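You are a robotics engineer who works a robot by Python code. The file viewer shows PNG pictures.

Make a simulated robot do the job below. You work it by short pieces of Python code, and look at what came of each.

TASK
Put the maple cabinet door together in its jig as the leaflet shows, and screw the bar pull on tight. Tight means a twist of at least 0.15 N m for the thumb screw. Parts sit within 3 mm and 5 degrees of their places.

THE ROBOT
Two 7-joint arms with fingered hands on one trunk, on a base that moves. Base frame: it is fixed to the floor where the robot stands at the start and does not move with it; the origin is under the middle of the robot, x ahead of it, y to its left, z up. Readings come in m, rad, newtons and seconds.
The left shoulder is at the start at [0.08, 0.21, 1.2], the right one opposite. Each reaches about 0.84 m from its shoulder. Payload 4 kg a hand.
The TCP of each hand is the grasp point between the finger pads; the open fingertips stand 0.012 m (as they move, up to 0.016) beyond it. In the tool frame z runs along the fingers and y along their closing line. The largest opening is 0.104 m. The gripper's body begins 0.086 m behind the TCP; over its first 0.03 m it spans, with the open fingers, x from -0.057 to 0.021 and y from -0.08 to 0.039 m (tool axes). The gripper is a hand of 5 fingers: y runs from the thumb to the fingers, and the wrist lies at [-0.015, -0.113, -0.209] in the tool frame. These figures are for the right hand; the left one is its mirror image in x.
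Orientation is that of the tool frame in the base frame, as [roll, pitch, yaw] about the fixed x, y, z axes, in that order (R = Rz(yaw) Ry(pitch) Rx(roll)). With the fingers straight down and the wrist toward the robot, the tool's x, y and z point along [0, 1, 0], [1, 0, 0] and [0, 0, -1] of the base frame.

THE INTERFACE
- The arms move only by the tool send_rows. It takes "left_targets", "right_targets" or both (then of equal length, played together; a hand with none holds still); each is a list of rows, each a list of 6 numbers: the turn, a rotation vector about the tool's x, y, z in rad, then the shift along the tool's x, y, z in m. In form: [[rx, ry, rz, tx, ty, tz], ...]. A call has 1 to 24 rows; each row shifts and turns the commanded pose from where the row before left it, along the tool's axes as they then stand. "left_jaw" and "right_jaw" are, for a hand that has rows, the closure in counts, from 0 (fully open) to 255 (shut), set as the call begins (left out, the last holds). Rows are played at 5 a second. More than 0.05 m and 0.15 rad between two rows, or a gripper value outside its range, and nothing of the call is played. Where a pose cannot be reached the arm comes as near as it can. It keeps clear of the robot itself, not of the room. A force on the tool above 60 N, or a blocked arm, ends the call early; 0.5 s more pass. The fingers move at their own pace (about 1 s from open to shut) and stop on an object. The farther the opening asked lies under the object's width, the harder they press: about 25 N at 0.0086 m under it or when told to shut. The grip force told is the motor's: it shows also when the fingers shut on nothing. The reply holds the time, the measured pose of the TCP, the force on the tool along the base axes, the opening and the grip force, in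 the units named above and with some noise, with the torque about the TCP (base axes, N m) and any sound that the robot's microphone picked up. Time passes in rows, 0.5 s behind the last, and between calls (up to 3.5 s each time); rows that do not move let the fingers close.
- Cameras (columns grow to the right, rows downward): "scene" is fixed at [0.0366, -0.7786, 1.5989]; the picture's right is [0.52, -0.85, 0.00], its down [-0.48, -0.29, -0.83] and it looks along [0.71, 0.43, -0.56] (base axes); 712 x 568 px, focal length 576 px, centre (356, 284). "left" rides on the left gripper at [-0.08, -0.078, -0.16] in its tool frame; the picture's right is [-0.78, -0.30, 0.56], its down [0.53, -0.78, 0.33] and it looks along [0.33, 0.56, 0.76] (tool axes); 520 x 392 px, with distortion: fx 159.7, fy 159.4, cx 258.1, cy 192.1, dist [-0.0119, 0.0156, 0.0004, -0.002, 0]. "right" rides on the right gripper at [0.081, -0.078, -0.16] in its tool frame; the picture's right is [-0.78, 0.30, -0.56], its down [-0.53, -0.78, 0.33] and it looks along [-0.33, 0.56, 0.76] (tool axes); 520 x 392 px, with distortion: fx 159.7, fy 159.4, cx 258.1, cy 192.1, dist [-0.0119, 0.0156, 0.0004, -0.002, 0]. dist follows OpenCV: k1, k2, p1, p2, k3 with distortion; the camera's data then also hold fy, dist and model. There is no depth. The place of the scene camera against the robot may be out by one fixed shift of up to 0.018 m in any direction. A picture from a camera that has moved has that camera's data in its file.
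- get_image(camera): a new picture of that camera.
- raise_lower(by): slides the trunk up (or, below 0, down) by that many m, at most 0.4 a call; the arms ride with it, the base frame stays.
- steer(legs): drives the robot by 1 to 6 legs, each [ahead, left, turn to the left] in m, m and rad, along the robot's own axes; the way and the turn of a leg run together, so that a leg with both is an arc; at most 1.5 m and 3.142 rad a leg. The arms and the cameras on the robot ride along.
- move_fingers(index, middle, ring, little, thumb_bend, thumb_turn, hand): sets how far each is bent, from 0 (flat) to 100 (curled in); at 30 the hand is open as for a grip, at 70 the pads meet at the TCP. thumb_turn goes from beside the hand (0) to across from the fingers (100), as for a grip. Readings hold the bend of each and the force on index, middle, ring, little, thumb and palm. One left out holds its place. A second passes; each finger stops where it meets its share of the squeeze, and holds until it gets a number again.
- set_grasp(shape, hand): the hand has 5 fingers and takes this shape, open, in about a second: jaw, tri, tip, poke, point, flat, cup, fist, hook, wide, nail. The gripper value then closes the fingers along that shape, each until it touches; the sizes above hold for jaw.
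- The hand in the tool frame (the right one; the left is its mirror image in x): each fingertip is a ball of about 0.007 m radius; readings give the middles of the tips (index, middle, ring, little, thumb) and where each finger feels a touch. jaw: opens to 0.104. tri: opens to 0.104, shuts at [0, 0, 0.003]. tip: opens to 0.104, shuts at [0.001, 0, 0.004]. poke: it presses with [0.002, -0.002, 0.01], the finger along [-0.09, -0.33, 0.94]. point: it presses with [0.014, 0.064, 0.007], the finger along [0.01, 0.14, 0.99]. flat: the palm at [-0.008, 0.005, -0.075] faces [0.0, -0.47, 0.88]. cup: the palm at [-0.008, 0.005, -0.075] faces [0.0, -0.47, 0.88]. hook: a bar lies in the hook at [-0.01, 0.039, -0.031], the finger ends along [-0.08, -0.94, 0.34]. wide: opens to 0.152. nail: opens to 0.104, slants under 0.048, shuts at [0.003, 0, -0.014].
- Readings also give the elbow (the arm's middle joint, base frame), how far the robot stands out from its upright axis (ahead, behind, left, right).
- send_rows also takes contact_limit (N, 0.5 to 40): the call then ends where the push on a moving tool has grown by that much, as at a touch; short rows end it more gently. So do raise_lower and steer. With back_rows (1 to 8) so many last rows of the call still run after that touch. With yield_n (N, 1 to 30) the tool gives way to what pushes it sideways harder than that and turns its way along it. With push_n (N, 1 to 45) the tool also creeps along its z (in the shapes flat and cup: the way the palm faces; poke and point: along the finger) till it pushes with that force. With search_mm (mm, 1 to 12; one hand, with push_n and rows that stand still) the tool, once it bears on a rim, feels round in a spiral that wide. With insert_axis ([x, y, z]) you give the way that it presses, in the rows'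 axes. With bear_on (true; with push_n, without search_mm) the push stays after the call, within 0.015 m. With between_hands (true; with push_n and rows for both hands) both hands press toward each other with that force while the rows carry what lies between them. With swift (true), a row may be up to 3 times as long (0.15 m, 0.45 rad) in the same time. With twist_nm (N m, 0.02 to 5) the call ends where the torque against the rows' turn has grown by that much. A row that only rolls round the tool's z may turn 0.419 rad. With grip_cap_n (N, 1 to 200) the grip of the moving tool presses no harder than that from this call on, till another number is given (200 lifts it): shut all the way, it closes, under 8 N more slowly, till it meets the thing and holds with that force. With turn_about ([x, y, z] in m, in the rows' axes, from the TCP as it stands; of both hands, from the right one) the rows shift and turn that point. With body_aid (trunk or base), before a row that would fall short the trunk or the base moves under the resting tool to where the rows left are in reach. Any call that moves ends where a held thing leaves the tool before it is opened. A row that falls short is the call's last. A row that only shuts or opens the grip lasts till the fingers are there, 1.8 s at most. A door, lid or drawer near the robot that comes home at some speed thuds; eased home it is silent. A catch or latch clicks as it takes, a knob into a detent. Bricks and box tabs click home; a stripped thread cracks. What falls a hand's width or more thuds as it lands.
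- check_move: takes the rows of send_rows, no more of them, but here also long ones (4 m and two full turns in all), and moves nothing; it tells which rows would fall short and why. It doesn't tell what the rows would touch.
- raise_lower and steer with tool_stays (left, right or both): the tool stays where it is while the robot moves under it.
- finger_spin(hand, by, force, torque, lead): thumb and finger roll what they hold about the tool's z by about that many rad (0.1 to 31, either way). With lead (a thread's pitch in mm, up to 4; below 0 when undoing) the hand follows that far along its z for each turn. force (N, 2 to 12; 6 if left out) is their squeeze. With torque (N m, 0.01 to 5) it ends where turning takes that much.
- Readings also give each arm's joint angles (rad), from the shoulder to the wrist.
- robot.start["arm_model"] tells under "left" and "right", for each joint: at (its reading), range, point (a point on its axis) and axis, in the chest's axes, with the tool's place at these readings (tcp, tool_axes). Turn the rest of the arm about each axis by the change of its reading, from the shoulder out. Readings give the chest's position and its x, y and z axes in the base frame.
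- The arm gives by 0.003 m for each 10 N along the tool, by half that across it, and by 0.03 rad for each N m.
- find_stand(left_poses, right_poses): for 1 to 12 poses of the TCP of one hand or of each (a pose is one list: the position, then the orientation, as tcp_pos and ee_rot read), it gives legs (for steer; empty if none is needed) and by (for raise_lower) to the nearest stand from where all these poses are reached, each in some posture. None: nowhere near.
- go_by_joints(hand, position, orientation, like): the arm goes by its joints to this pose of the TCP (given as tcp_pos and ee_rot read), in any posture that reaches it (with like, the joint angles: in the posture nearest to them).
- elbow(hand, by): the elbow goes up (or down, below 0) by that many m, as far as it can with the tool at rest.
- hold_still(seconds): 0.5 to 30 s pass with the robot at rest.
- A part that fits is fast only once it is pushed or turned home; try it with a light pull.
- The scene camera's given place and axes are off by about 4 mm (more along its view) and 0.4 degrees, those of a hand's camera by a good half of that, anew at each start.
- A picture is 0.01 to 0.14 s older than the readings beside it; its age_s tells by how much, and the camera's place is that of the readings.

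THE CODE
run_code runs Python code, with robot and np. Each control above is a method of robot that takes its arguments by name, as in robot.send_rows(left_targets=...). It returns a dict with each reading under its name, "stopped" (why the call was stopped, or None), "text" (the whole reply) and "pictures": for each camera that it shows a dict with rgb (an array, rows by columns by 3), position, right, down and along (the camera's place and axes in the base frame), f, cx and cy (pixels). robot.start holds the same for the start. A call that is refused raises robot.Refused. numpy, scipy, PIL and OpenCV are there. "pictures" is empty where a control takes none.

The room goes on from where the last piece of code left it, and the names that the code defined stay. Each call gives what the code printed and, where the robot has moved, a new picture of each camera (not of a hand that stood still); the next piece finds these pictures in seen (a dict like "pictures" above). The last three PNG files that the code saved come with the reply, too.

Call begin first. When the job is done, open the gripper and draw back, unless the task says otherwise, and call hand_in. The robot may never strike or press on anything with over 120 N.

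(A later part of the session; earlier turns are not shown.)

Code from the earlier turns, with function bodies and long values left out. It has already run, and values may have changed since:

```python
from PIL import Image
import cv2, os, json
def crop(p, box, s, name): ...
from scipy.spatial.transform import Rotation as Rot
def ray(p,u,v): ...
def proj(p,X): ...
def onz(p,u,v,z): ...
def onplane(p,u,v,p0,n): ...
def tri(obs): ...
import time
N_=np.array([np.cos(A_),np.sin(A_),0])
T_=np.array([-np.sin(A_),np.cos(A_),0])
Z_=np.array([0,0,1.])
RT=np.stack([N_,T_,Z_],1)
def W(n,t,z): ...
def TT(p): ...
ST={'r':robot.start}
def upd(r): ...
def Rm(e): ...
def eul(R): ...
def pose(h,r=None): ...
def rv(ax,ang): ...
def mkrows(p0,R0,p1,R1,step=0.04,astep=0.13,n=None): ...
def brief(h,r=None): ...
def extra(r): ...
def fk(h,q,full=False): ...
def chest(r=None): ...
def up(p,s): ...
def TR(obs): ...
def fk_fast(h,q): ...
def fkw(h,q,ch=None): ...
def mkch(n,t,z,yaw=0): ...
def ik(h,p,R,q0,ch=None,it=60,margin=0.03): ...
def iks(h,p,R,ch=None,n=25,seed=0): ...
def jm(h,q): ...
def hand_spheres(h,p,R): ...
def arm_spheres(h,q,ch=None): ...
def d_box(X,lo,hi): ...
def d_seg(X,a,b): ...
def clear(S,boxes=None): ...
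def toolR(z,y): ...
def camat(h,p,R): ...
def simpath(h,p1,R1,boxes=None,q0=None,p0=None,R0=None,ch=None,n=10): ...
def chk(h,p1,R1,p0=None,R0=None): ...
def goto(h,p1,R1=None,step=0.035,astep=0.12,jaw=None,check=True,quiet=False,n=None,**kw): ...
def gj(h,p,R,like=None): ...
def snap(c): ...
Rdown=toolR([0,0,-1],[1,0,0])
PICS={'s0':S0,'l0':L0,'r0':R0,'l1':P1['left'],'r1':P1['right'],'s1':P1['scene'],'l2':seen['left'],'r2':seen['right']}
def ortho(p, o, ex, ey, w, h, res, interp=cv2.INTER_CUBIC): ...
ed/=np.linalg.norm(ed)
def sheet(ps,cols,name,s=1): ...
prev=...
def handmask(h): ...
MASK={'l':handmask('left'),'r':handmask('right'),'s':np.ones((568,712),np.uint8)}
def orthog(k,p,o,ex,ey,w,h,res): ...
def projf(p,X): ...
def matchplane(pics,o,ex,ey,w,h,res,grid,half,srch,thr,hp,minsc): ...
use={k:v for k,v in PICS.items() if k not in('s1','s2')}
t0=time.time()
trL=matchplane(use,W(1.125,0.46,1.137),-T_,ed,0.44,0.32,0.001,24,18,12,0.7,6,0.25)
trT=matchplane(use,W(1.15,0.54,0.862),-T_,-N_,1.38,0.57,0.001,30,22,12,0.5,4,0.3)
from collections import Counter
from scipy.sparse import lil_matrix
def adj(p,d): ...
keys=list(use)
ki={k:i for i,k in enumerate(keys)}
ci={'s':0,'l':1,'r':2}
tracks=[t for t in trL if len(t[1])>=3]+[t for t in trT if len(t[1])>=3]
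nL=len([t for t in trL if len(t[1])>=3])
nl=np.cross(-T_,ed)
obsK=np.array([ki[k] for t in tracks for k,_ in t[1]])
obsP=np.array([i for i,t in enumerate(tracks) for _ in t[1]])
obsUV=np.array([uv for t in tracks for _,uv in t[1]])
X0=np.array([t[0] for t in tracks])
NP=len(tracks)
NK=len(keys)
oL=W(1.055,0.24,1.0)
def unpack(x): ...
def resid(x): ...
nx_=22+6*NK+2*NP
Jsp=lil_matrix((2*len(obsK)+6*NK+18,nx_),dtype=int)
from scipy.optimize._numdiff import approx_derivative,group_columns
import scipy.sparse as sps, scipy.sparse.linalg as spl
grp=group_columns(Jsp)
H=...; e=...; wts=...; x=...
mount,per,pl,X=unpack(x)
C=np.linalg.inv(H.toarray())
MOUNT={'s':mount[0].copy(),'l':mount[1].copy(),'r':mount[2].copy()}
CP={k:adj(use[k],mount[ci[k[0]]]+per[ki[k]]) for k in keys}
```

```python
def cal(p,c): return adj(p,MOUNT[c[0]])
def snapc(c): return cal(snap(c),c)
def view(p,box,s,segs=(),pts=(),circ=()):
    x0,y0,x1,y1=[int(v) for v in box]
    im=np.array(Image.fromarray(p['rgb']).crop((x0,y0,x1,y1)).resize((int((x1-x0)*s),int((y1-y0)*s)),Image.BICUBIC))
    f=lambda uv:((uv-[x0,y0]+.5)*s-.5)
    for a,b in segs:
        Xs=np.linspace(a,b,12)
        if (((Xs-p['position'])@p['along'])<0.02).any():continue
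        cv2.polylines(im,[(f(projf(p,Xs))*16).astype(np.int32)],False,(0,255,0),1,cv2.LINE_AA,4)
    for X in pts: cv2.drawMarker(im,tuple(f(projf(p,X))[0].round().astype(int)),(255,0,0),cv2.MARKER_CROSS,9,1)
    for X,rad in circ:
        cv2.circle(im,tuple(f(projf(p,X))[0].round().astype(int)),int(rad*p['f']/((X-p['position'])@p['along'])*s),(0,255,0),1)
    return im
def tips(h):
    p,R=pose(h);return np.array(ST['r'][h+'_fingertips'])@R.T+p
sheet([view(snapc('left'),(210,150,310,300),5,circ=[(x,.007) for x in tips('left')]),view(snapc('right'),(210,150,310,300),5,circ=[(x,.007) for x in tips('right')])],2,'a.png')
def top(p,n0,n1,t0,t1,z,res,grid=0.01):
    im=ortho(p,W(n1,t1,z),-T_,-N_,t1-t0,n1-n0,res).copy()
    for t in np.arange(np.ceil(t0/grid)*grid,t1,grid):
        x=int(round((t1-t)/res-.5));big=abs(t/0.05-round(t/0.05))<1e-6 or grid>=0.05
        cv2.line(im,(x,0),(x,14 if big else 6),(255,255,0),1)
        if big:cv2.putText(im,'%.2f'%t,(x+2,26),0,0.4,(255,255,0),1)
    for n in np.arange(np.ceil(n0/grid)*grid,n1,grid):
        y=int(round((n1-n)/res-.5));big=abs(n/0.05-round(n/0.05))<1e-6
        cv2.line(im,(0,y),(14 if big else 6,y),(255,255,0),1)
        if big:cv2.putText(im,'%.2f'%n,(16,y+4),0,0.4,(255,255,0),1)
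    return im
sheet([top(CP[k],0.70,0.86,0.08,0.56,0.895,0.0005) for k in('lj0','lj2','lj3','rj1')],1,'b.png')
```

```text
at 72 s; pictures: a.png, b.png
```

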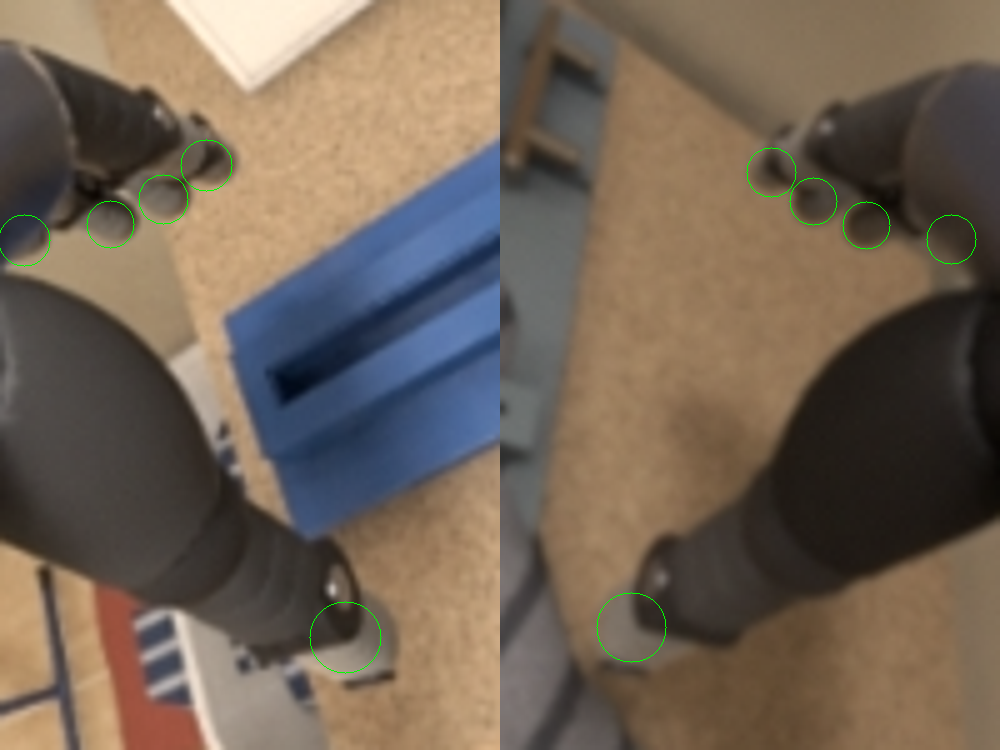

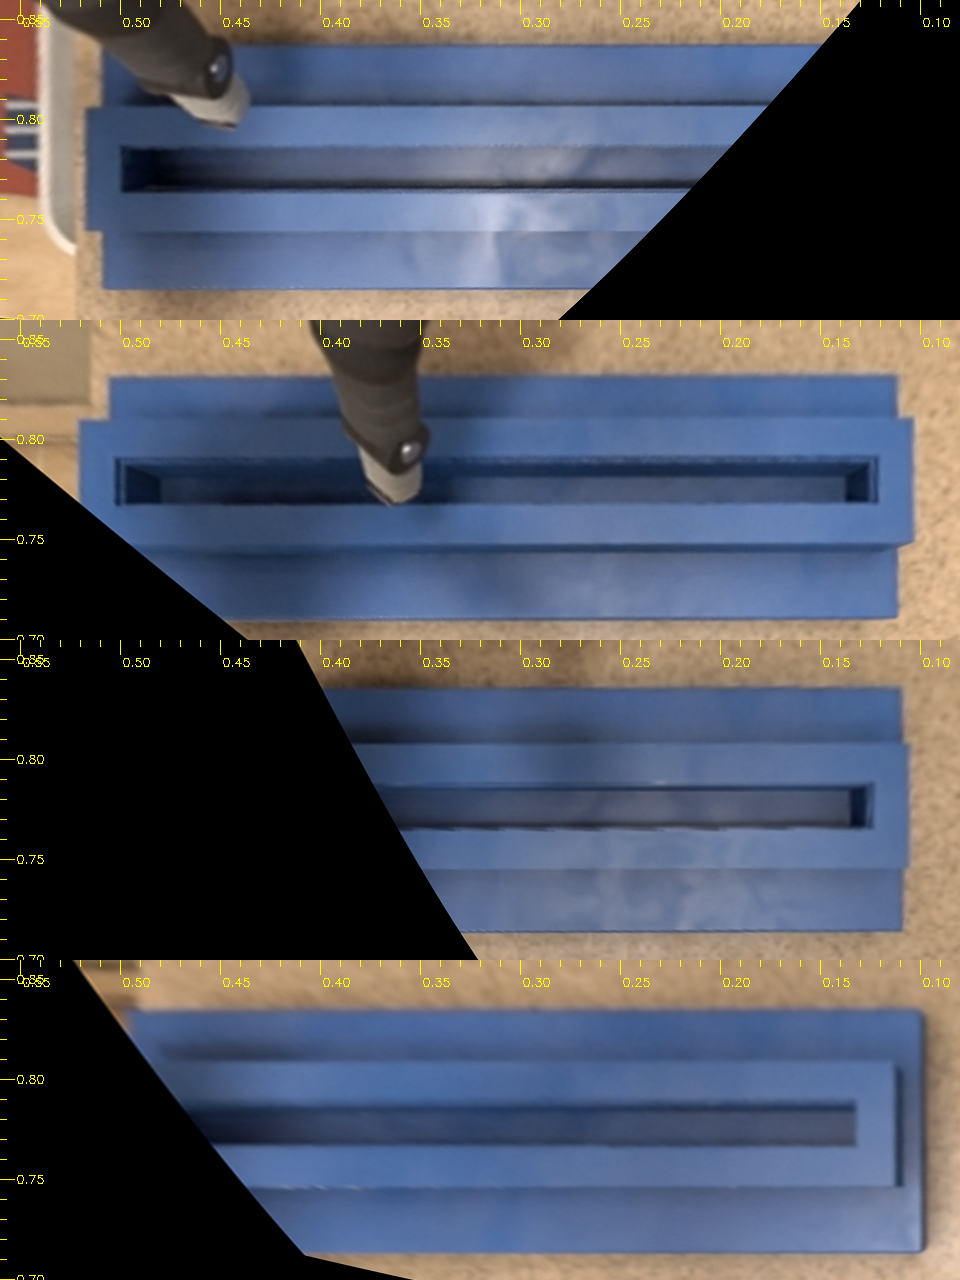

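```python
lib=r'''
from scipy.ndimage import map_coordinates
def ctype(p): return 's' if 'dist' not in p else p.get('cam')
def edge_obs(p,segs,w,mask=None,step=3.,mins=2.0):
    im=p.get('_f')
    if im is None: im=p['_f']=p['rgb'].astype(np.float32)
    out=[];H,Wd=im.shape[:2];ss=np.arange(-w-1,w+1.01,0.25)
    for si,sg in enumerate(segs):
        if sg is None: continue
        a,b=np.array(sg[0]),np.array(sg[1]);pol=sg[2] if len(sg)>2 else 0
        f=np.linspace(0,1,200);X=a+f[:,None]*(b-a);uv=projf(p,X)
        ok=((X-p['position'])@p['along']>0.03)&(uv[:,0]>w+3)&(uv[:,0]<Wd-w-4)&(uv[:,1]>w+3)&(uv[:,1]<H-w-4)
        if mask is not None: ok&=mask[np.clip(uv[:,1],0,H-1).astype(int),np.clip(uv[:,0],0,Wd-1).astype(int)]>0
        L=np.r_[0,np.cumsum(np.linalg.norm(np.diff(uv,axis=0),axis=1))];tg=np.gradient(uv,axis=0);tg/=np.linalg.norm(tg,axis=1)[:,None]+1e-9
        last=-9;st=max(step,L[ok].ptp()/25 if False else step)
        for i in range(200):
            if not ok[i] or L[i]<1.5 or L[-1]-L[i]<1.5 or L[i]-last<st:continue
            last=L[i];nn=np.array([-tg[i,1],tg[i,0]])
            q=uv[i]+ss[:,None,None]*nn+np.array([-1,0,1])[None,:,None]*tg[i]
            pr=np.stack([map_coordinates(im[...,c],[q[...,1],q[...,0]],order=1).mean(1) for c in range(3)],1)
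            d=pr[6:]-pr[:-6];s2=ss[3:-3]
            if np.ndim(pol):
                # pol: a 3D direction toward the brighter side
                sgn=np.sign((projf(p,X[i]+np.array(pol)*1e-3)[0]-uv[i])@nn);g=sgn*d.sum(1)/np.sqrt(3)
            else: g=np.linalg.norm(d,axis=1)
            j=g.argmax()
            if j in(0,len(g)-1) or g[j]<mins:continue
            lo=j;hi=j
            while lo>0 and g[lo-1]>0.7*g[j]:lo-=1
            while hi<len(g)-1 and g[hi+1]>0.7*g[j]:hi+=1
            ww=g[lo:hi+1]-0.7*g[j];off=(ww*s2[lo:hi+1]).sum()/ww.sum()
            out.append((si,f[i],uv[i]+off*nn,nn,g[j]))
    return out
def efit(model,x0,pics,sig=None,ws=(4,3,2,2),masks=None,verbose=True,mins=3.0):
    x=np.array(x0,float);x0=x.copy();sig=np.ones(len(x)) if sig is None else np.array(sig,float)
    for w in ws:
        OB=[]
        for k,p in pics.items():
            m=(masks or {}).get(k,MASK.get(k[0]))
            o=edge_obs(p,model(x,k),w,m,mins=mins)
            if o:OB.append((k,p,np.array([a[0] for a in o]),np.array([a[1] for a in o]),np.array([a[2] for a in o]),np.array([a[3] for a in o])))
        def rs(x,parts=False):
            R_=[]
            for k,p,si,f,uv,nn in OB:
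                sg=model(x,k);A=np.array([s[0] if s is not None else np.zeros(3) for s in sg]);B=np.array([s[1] if s is not None else np.zeros(3) for s in sg])
                R_.append(((projf(p,A[si]+f[:,None]*(B[si]-A[si]))-uv)*nn).sum(1))
            return R_ if parts else np.concatenate(R_)
        for it in range(4):
            r=rs(x);wt=1/np.sqrt(1+(r/(0.25*w))**2)
            J=np.stack([(rs(x+np.eye(len(x))[i]*1e-6)-r)/1e-6 for i in range(len(x))],1)*wt[:,None]/0.7
            H=J.T@J+np.diag(1/sig**2);x=x-np.linalg.solve(H,J.T@(r*wt/0.7)+(x-x0)/sig**2)
    if verbose:
        print('x',x.round(4),'\nsd',np.sqrt(np.diag(np.linalg.inv(H))).round(4),{o[0]:(len(r),round(float(np.median(np.abs(r))),2)) for o,r in zip(OB,rs(x,True))})
    return x
def frame(n,t,z,yaw=0):
    o=W(n,t,z);R=RT@rv(Z_,yaw);return lambda a,b,c=0:o+R@np.array([a,b,c])
def rect(F,a,b,z=0,inward=None):
    c=[F(-a,-b,z),F(a,-b,z),F(a,b,z),F(-a,b,z)];o=F(0,0,z);S=[]
    for i in range(4):
        s=(c[i],c[(i+1)%4])
        if inward: 
            d=o-(s[0]+s[1])/2;s=s+(inward*d/np.linalg.norm(d),)
        S.append(s)
    return S
def showfit(segs,pics,name,cols=2,size=700,pad=12,pts=()):
    ims=[]
    for k,p in pics.items():
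        sg=[s[:2] for s in (segs(k) if callable(segs) else segs) if s is not None]
        Xs=np.concatenate([np.linspace(a,b,15) for a,b in sg]);Xs=Xs[(Xs-p['position'])@p['along']>0.02];uv=projf(p,Xs);H,Wd=p['rgb'].shape[:2]
        uv=uv[(uv[:,0]>0)&(uv[:,0]<Wd)&(uv[:,1]>0)&(uv[:,1]<H)]
        if len(uv)==0:continue
        lo=np.maximum(uv.min(0)-pad,0).astype(int);hi=np.minimum(uv.max(0)+pad,[Wd,H]).astype(int);s=max(1,int(size/(hi-lo).max()*2))/2
        im=view(p,(*lo,*hi),s,sg,pts);cv2.putText(im,k,(4,16),0,0.6,(255,255,0),1);ims.append(im)
    sheet(ims,cols,name)
'''
exec(lib); open('lib3.py','w').write(lib)
def jigm(x,k):
    F=frame(x[0],x[1],x[2],x[3]);return rect(F,x[4],x[5],0,-1)+rect(F,x[6],x[7])+rect(F,x[8],x[9],x[10])
jp={k:CP[k] for k in('lj0','lj2','lj3','lj4','lj6','lj1','rj0','rj1','lf0','lf2','s0')}
xj=efit(jigm,[0.777,0.314,0.901,0,0.011,0.182,0.031,0.201,0.064,0.21,-0.026],jp,ws=(4,3,2,2))
showfit(jigm(xj,0),{k:jp[k] for k in('lj0','lj2','lj6','rj0')},'a.png',size=800)
```

```text
x [ 0.776   0.3102  0.9056  0.0018  0.0112  0.1821  0.03    0.1995  0.0648  0.2095 -0.0251] 
sd [0.     0.0001 0.0001 0.0001 0.     0.0001 0.     0.0001 0.     0.0001 0.0002] {'lj0': (414, 0.11), 'lj2': (443, 0.23), 'lj3': (380, 0.23), 'lj4': (345, 0.22), 'lj6': (351, 0.1), 'lj1': (357, 0.11), 'rj0': (220, 0.32), 'rj1': (431, 0.36), 'lf0': (427, 0.32), 'lf2': (285, 0.44), 's0': (238, 0.12)}
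at 72 s; pictures: a.png
```

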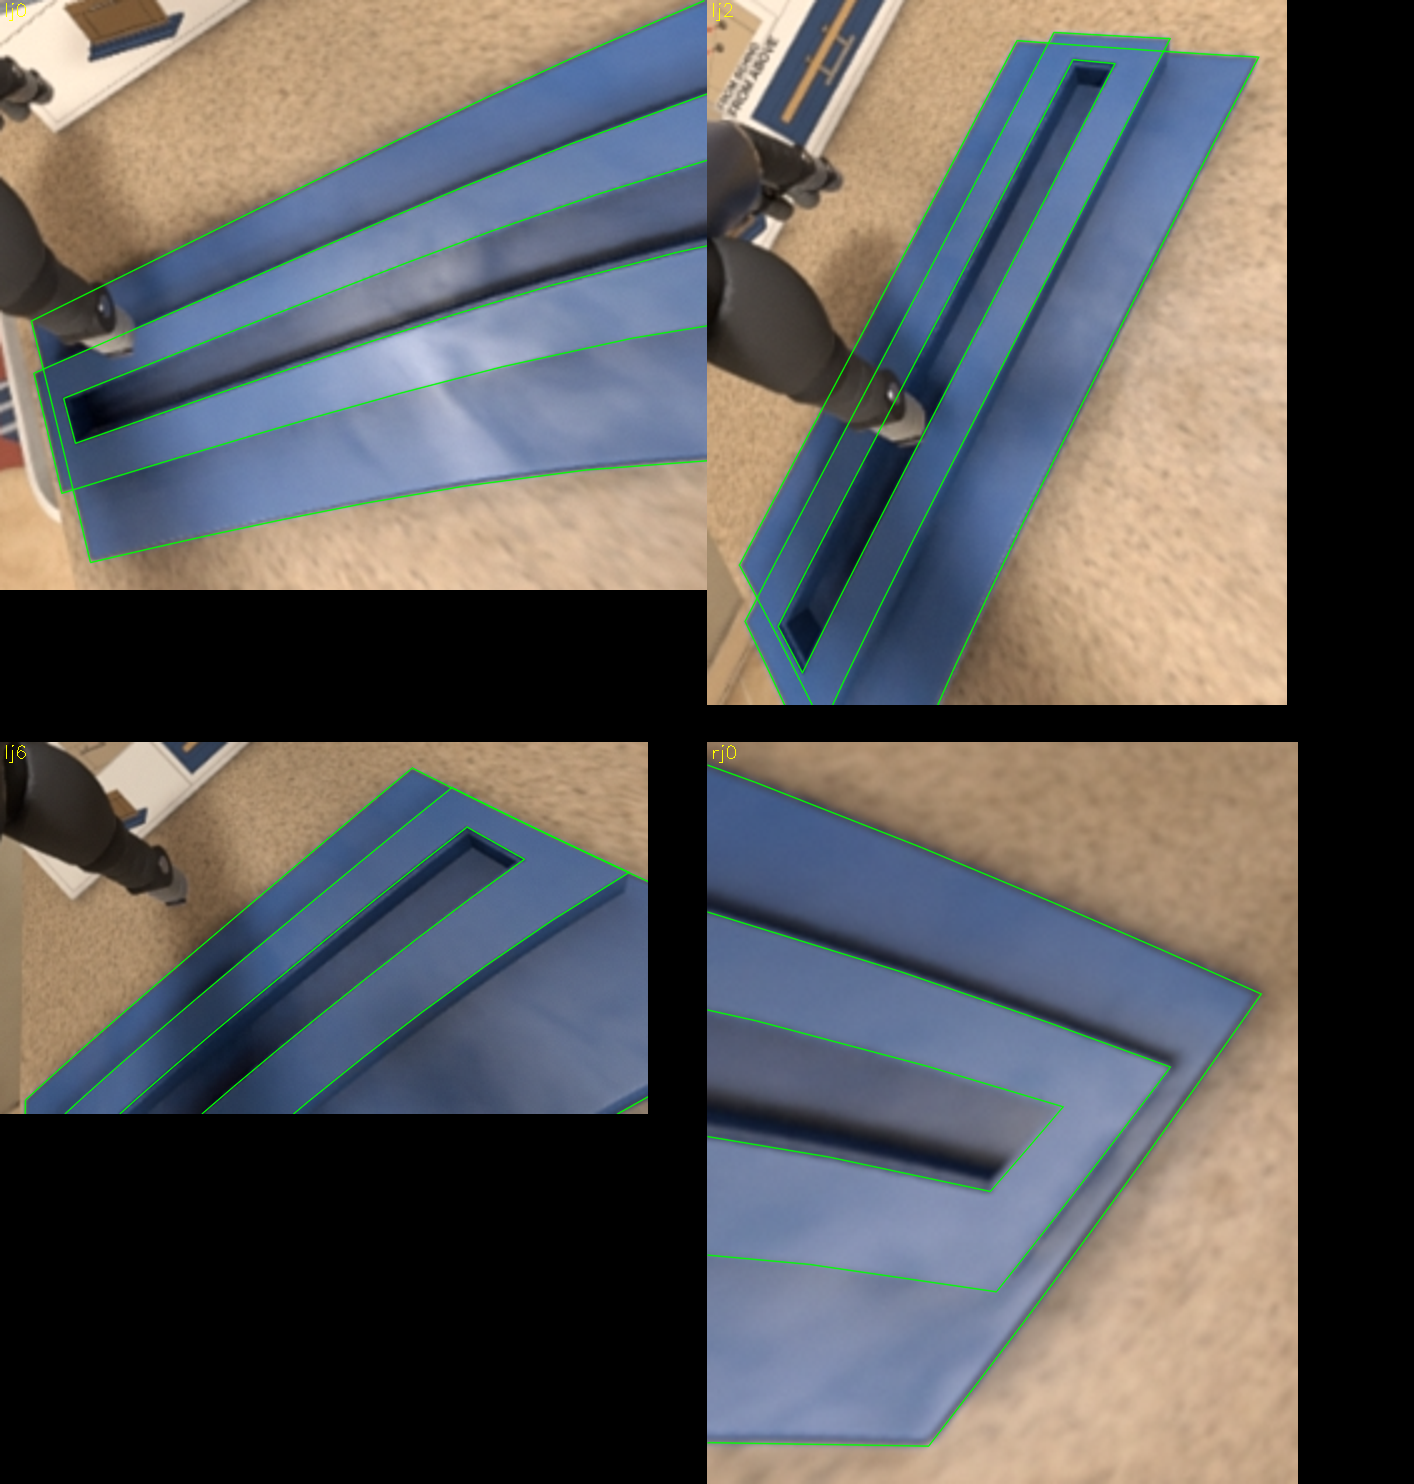

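```python
sheet([top(CP[k],0.72,1.17,-0.60,-0.05,0.921,0.0007) for k in('s0','rj4','rj6','rj3')],2,'a.png')
```

```text
at 72 s; pictures: a.png
```

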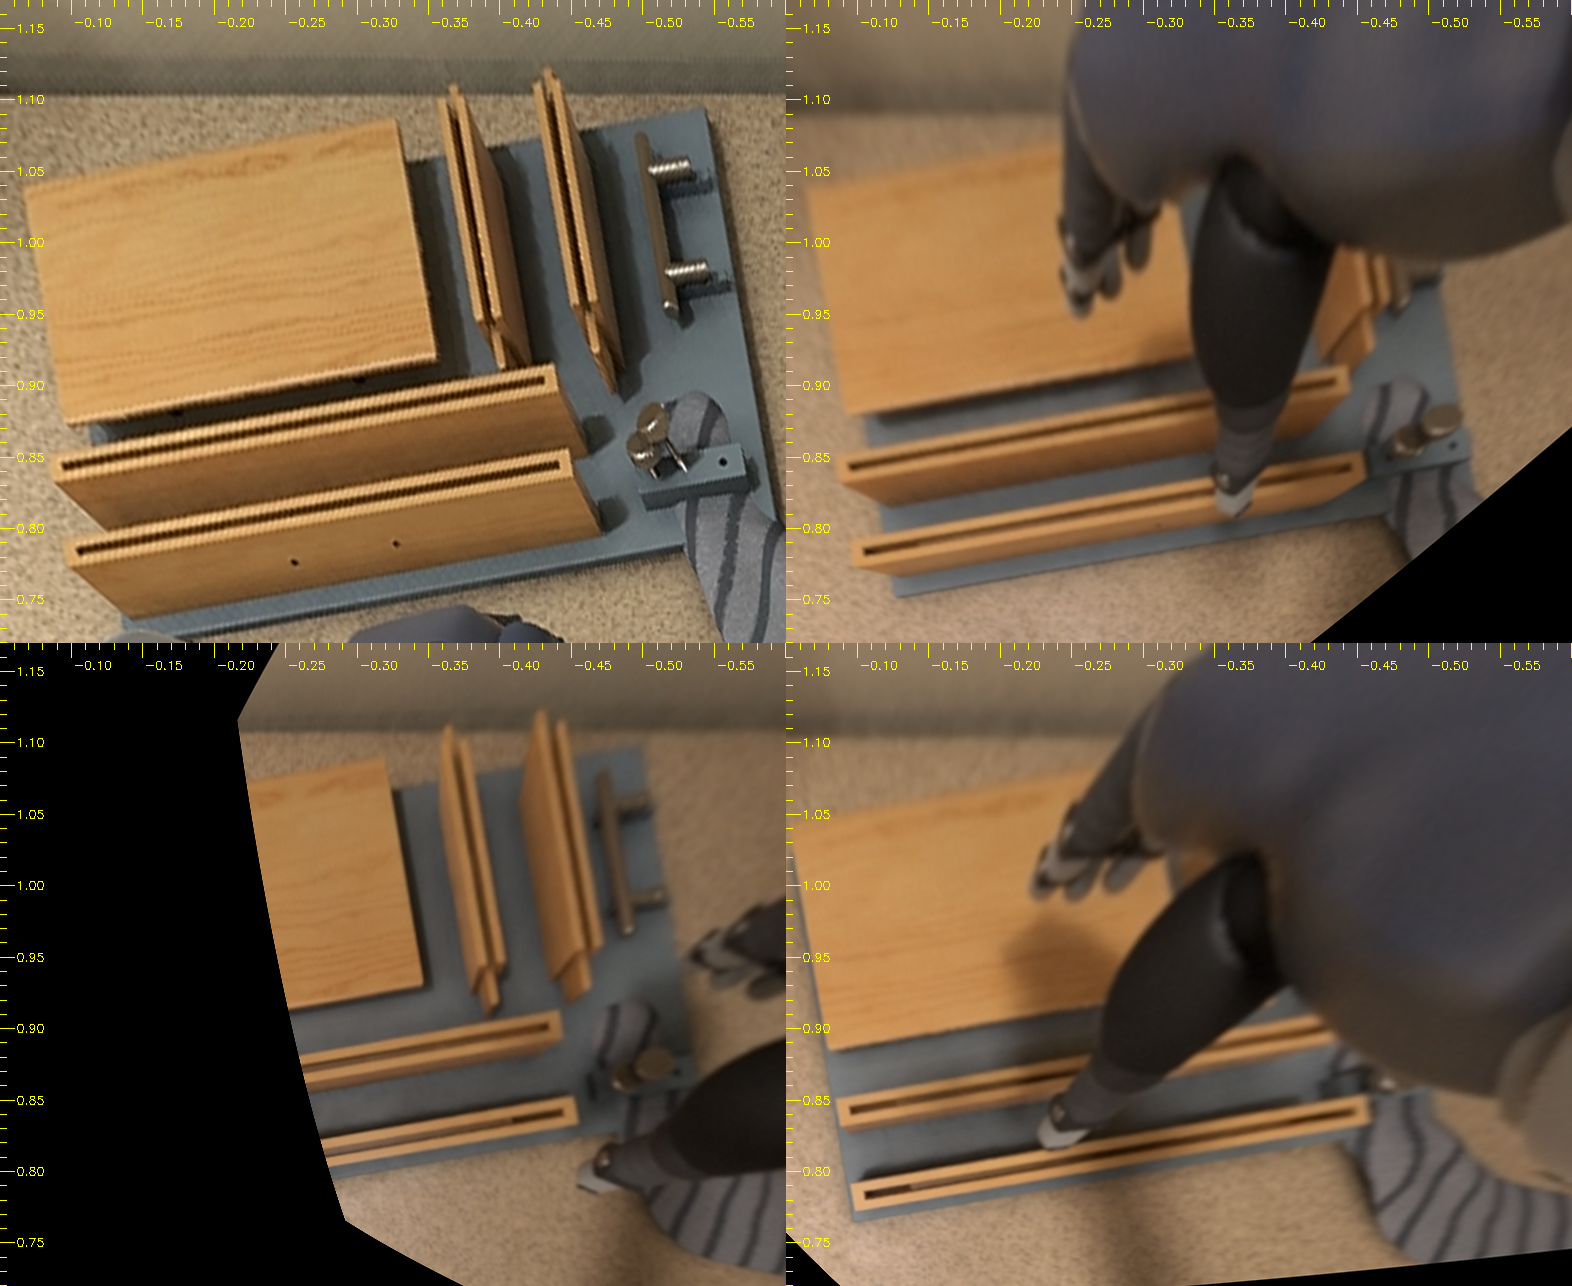

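```python
tp={k:CP[k] for k in('s0','rj3','rj4','rj5','rj6','rj8','r2','r3','rj0','lj3')}
def stm(x,k):
    F=frame(*x[:4]);return rect(F,x[4],x[5],0,1)+rect(F,x[6],x[7],0,-1)
xs1=efit(stm,[0.813,-0.274,0.921,0.167,0.01,0.18,0.0035,0.171],tp,ws=(2,2,1.5,1.5))
xs2=efit(stm,[0.873,-0.264,0.921,0.170,0.01,0.18,0.0035,0.171],tp,ws=(2,2,1.5,1.5))
def pam(x,k):
    F=frame(*x[:4]);return rect(F,x[4],x[5],0,1)
xp=efit(pam,[1.005,-0.21,0.90,0.175,0.085,0.137],{k:CP[k] for k in('s0','rj3','rj4','rj5','rj6','r2','lj3','lj4','l2','lj6','l1')},ws=(6,4,3,2,2))
def ram(x,k):
    F=frame(*x[:4]);return rect(F,x[4],x[5],0,1)+[(F(-x[4],s*x[6]),F(x[4],s*x[6]),RT@np.array([0,s,0])) for s in(1,-1)]
rp={k:CP[k] for k in('s0','rj5','rj6','rj8','r3')}
xr1=efit(ram,[1.02,-0.379,0.921,0.175,0.08,0.01,0.0035],rp,ws=(2,2,1.5,1.5),sig=[1,1,.001,1,1,1,1])
xr2=efit(ram,[1.032,-0.446,0.921,0.175,0.08,0.01,0.0035],rp,ws=(2,2,1.5,1.5),sig=[1,1,.001,1,1,1,1])
showfit(stm(xs1,0)+stm(xs2,0)+pam(xp,0)+ram(xr1,0)+ram(xr2,0),{k:CP[k] for k in('s0','rj3','rj6','rj8')},'a.png',size=900)
```

```text
x [ 0.8123 -0.2742  0.9239  0.1714  0.0098  0.18    0.003   0.1714] 
sd [0.     0.0001 0.0001 0.0003 0.     0.0002 0.     0.0003] {'s0': (226, 0.24), 'rj3': (234, 0.18), 'rj4': (224, 0.11), 'rj5': (237, 0.21), 'rj6': (227, 0.09), 'rj8': (151, 0.16), 'r2': (185, 0.14), 'r3': (154, 0.63), 'rj0': (110, 0.34), 'lj3': (72, 0.23)}
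x [ 0.8713 -0.2641  0.9238  0.1738  0.0098  0.1801  0.003   0.1716] 
sd [0.0001 0.0002 0.0001 0.0004 0.     0.0002 0.     0.0005] {'s0': (220, 0.18), 'rj3': (137, 0.2), 'rj4': (200, 0.11), 'rj5': (275, 0.09), 'rj6': (219, 0.12), 'rj8': (182, 0.14), 'r2': (170, 0.18), 'r3': (172, 0.6), 'rj0': (64, 0.33), 'lj3': (95, 0.15)}
x [ 1.0012 -0.1961  0.9004  0.1757  0.0872  0.1376] 
sd [0.0002 0.0001 0.0002 0.0008 0.0001 0.0001] {'s0': (110, 0.23), 'rj3': (89, 0.21), 'rj4': (73, 0.26), 'rj5': (153, 0.16), 'rj6': (96, 0.22), 'r2': (91, 0.22), 'lj3': (75, 0.54), 'lj4': (72, 0.26), 'l2': (73, 0.37), 'lj6': (107, 1.1), 'l1': (95, 0.14)}
x [ 1.0215 -0.3803  0.9242  0.1707  0.0789  0.0096  0.003 ] 
sd [0.0005 0.0001 0.0002 0.0015 0.0005 0.0001 0.0001] {'s0': (76, 0.14), 'rj5': (83, 0.15), 'rj6': (112, 0.16), 'rj8': (64, 0.09), 'r3': (64, 0.09)}
x [ 1.0314 -0.4471  0.9251  0.1716  0.0786  0.0098  0.003 ] 
sd [0.0006 0.0001 0.0003 0.002  0.0005 0.0001 0.0001] {'s0': (76, 0.17), 'rj5': (20, 0.4), 'rj6': (98, 0.14), 'rj8': (58, 0.18), 'r3': (57, 0.17)}
at 72 s; pictures: a.png
```

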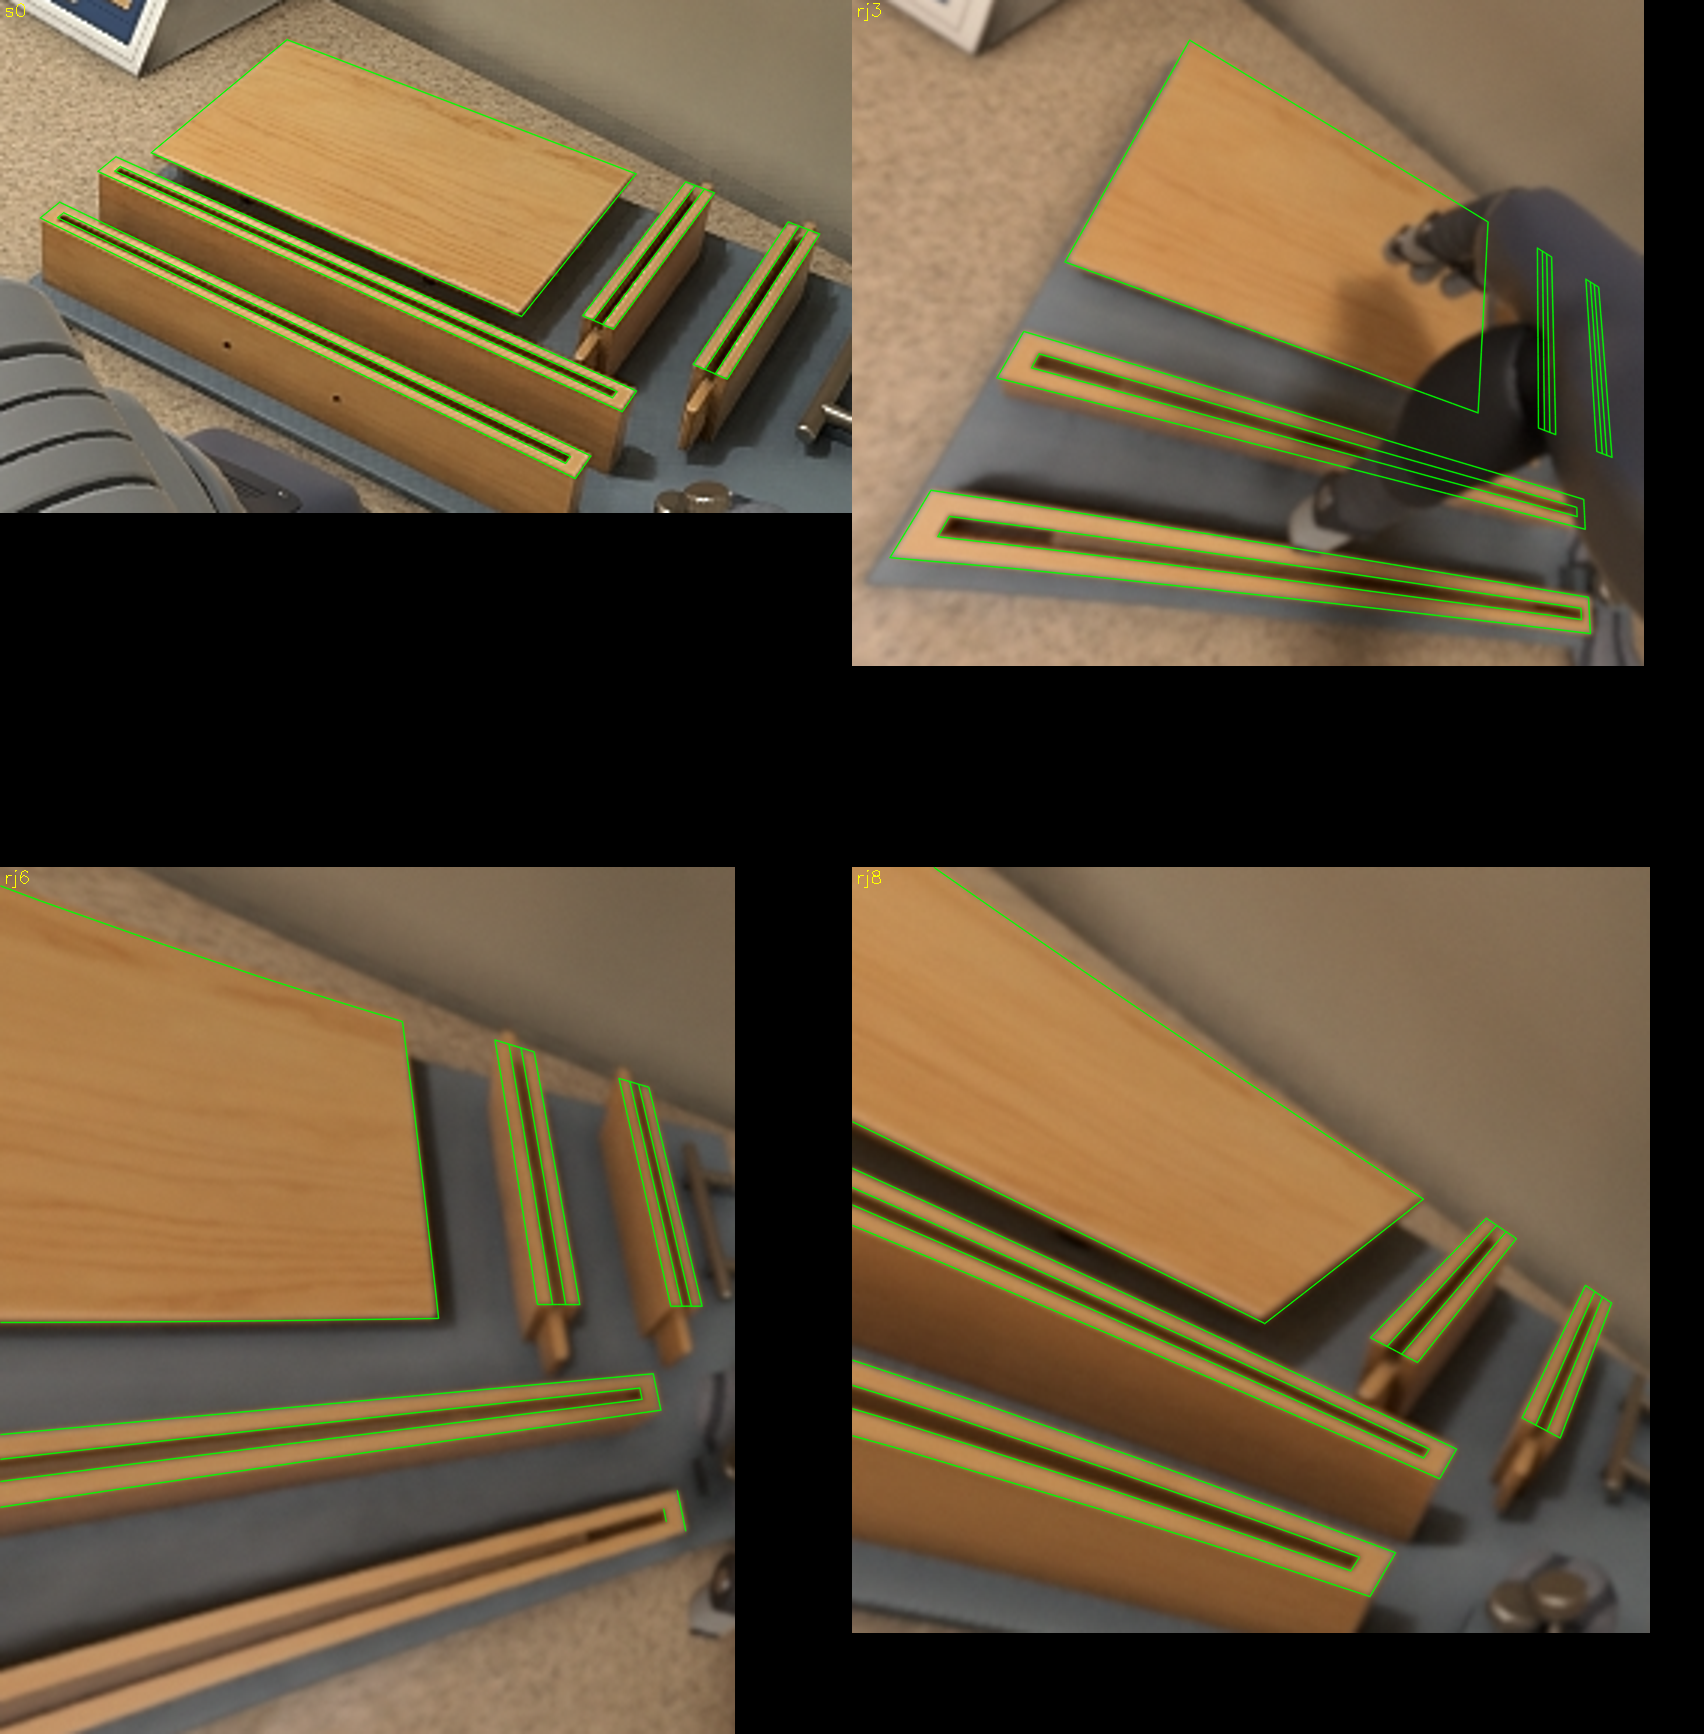

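```python
def face(p,o,ex,ey,u0,u1,v0,v1,res,lab=''):
    im=ortho(p,np.array(o)+u0*np.array(ex)+v0*np.array(ey),ex,ey,u1-u0,v1-v0,res).copy()
    for u in np.arange(np.ceil(u0/.005)*.005,u1,.005):
        x=int(round((u-u0)/res-.5));k=int(round(u/.005));cv2.line(im,(x,0),(x,12 if k%2==0 else 5),(255,255,0),1)
        if k%4==0:cv2.putText(im,'%d'%(k*5),(x-8,24),0,0.4,(255,255,0),1)
    for v in np.arange(np.ceil(v0/.005)*.005,v1,.005):
        y=int(round((v-v0)/res-.5));k=int(round(v/.005));cv2.line(im,(0,y),(12 if k%2==0 else 5,y),(255,255,0),1)
        if k%2==0:cv2.putText(im,'%d'%(k*5),(14,y+4),0,0.4,(255,255,0),1)
    if lab:cv2.putText(im,lab,(40,im.shape[0]-6),0,0.5,(0,255,255),1)
    return im
F=frame(*xs1[:4]);ex=F(0,-1)-F(0,0)
sheet([face(CP[k],F(-0.01,0),ex,-Z_,-0.2,0.2,-0.02,0.07,0.0003,k) for k in('s0','rj8','r2')],1,'a.png')
F=frame(*xr2[:4]);ex=F(1,0)-F(0,0)
sheet([face(CP['s0'],F(0,-0.01),ex,-Z_,-0.12,0.12,-0.02,0.07,0.0003,'s0 side'),face(CP['s0'],F(0,-0.003),ex,-Z_,-0.12,0.12,-0.02,0.07,0.0003,'s0 tenon'),face(CP['rj6'],F(0,0.01),ex,-Z_,-0.12,0.12,-0.02,0.07,0.0003,'rj6'),face(CP['rj6'],F(0,0.003),ex,-Z_,-0.12,0.12,-0.02,0.07,0.0003,'rj6 tenon')],2,'b.png')
```

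```text
at 72 s; pictures: a.png, b.png
```

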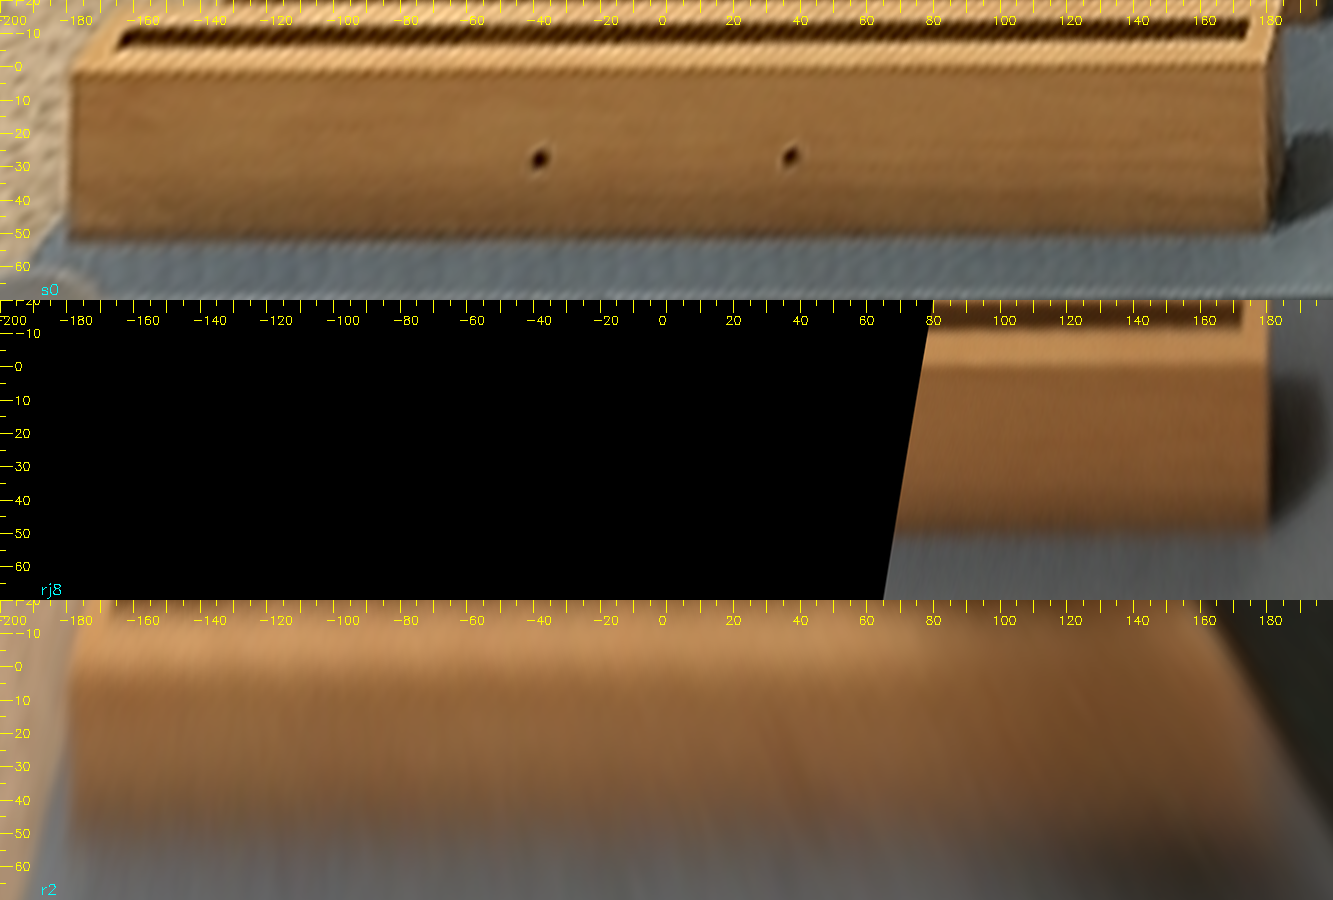

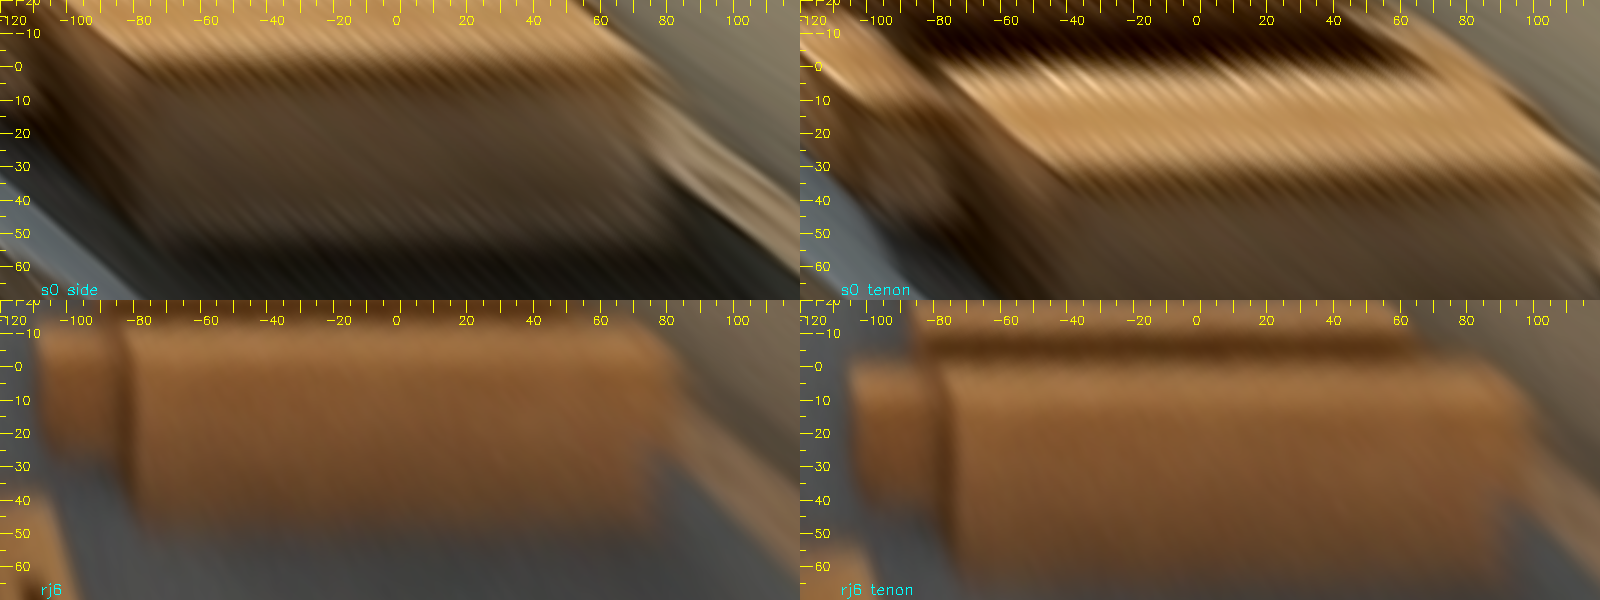

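```python
lib=r'''
CAMN={'right':np.array([0.0805,-0.0777,-0.1598]),'left':np.array([-0.0803,-0.0777,-0.1598])}
def fpose(h):
    p,R=pose(h);c=snap(h);return (p+c['position']-R@CAMN[h])/2,R
def goto(h,p1,R1=None,step=0.035,astep=0.12,jaw=None,check=True,quiet=False,n=None,still=0,**kw):
    p0,R0=fpose(h)
    if R1 is None:R1=R0
    p1=np.array(p1,float)
    if check:
        t=chk(h,p1,R1)
        if not t.startswith('every row'): print('NOT MOVED:',t);return None
    rows=mkrows(p0,R0,p1,R1,step,astep,n)+[[0.]*6]*still
    for i in range(0,len(rows),24):
        a={h+'_targets':rows[i:i+24]}
        if jaw is not None:a[h+'_jaw']=int(jaw)
        r=upd(robot.send_rows(**a,**kw))
        if r['stopped']:break
    if not quiet: brief(h);extra(r)
    return r
def rel(h,d,n=None,step=0.01,still=0,jaw=None,quiet=False,**kw):
    # shift by d (table axes) from the commanded pose
    p,R=pose(h);d=RT@np.array(d,float)
    if n is None:n=max(1,int(np.ceil(np.linalg.norm(d)/step)))
    rows=[[0,0,0]+[float(v) for v in R.T@d/n]]*n+[[0.]*6]*still
    a={h+'_targets':rows}
    if jaw is not None:a[h+'_jaw']=int(jaw)
    r=upd(robot.send_rows(**a,**kw))
    if not quiet:brief(h);extra(r)
    return r
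def grip(h,jaw,n=2,**kw):
    r=upd(robot.send_rows(**{h+'_targets':[[0.]*6]*n,h+'_jaw':int(jaw)},**kw));brief(h);extra(r);fing(h);return r
def fing(h):
    r=ST['r'];print('  fingers',r[h+'_finger forces'],'bend',r[h+'_bend'],'tips',(np.array(r[h+'_fingertips'])*1000).round(1).tolist())
def extra(r):
    for l in r['text'].split('\n'):
        k=l.split(':')[0]
        if k not in robot.start and 'allow a turn' not in k: print('  >',l)
def still(s=0.6):
    return upd(robot.hold_still(seconds=s))
'''
exec(lib); open('lib4.py','w').write(lib)
F2=frame(*xs2[:4]);Rg=rv(Z_,xs2[3])@Rdown
pg=F2(0,0.004,-0.011)
print(simpath('right',pg+0.07*Z_,Rg))
goto('right',pg+0.07*Z_,Rg,jaw=150);fing('right')
goto('right',pg+0.035*Z_,Rg,still=2);fing('right')
c=snapc('right');s=snapc('scene')
sheet([view(c,(130,110,390,330),3,stm(xs2,0) and [x[:2] for x in stm(xs2,0)]),view(s,(330,220,550,420),3.3)],2,'a.png')
```

```text
{'q': array([ 0.898 ,  0.9305, -1.2117,  1.1895,  0.8641, -0.9642, -0.0206]), 'clear': (0.172, 'table'), 'err': np.float64(0.0), 'jm': 0.67}
right T [ 0.8709 -0.2593  0.9822] z [-0.004 -0.002 -1.   ] y [ 0.986  0.169 -0.005] F [ 0.8 -0.1  0.9] M [ 0.02 -0.01 -0.02] op 0.0444 gf 0.0 | stop: None
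  fingers [0.0, 0.0, 0.0, 0.0, 0.1, 0.0] bend [53.0, 53.0, 53.0, 53.0, 52.0, 100.0] tips [[5.2, 28.8, 3.7], [-11.4, 28.8, 3.5], [-26.5, 29.4, -0.7], [-42.2, 30.7, -11.6], [-0.5, -28.9, 3.2]]
right T [ 0.871  -0.2606  0.9469] z [ 0.001  0.002 -1.   ] y [0.984 0.18  0.002] F [0.7 0.4 0.3] M [ 0.01 -0.01  0.01] op 0.0444 gf 0.0 | stop: None
  > left_mean force: [0.13, -0.12, -0.28]
  > right_mean force: [-0.18, -0.21, -0.17]
  fingers [0.0, 0.0, 0.1, 0.0, 0.0, 0.0] bend [53.0, 53.0, 53.0, 53.0, 52.0, 100.0] tips [[5.2, 28.8, 3.7], [-11.4, 28.8, 3.5], [-26.5, 29.4, -0.7], [-42.2, 30.7, -11.6], [-0.5, -28.9, 3.2]]
at 75 s; pictures: scene, right, a.png
```

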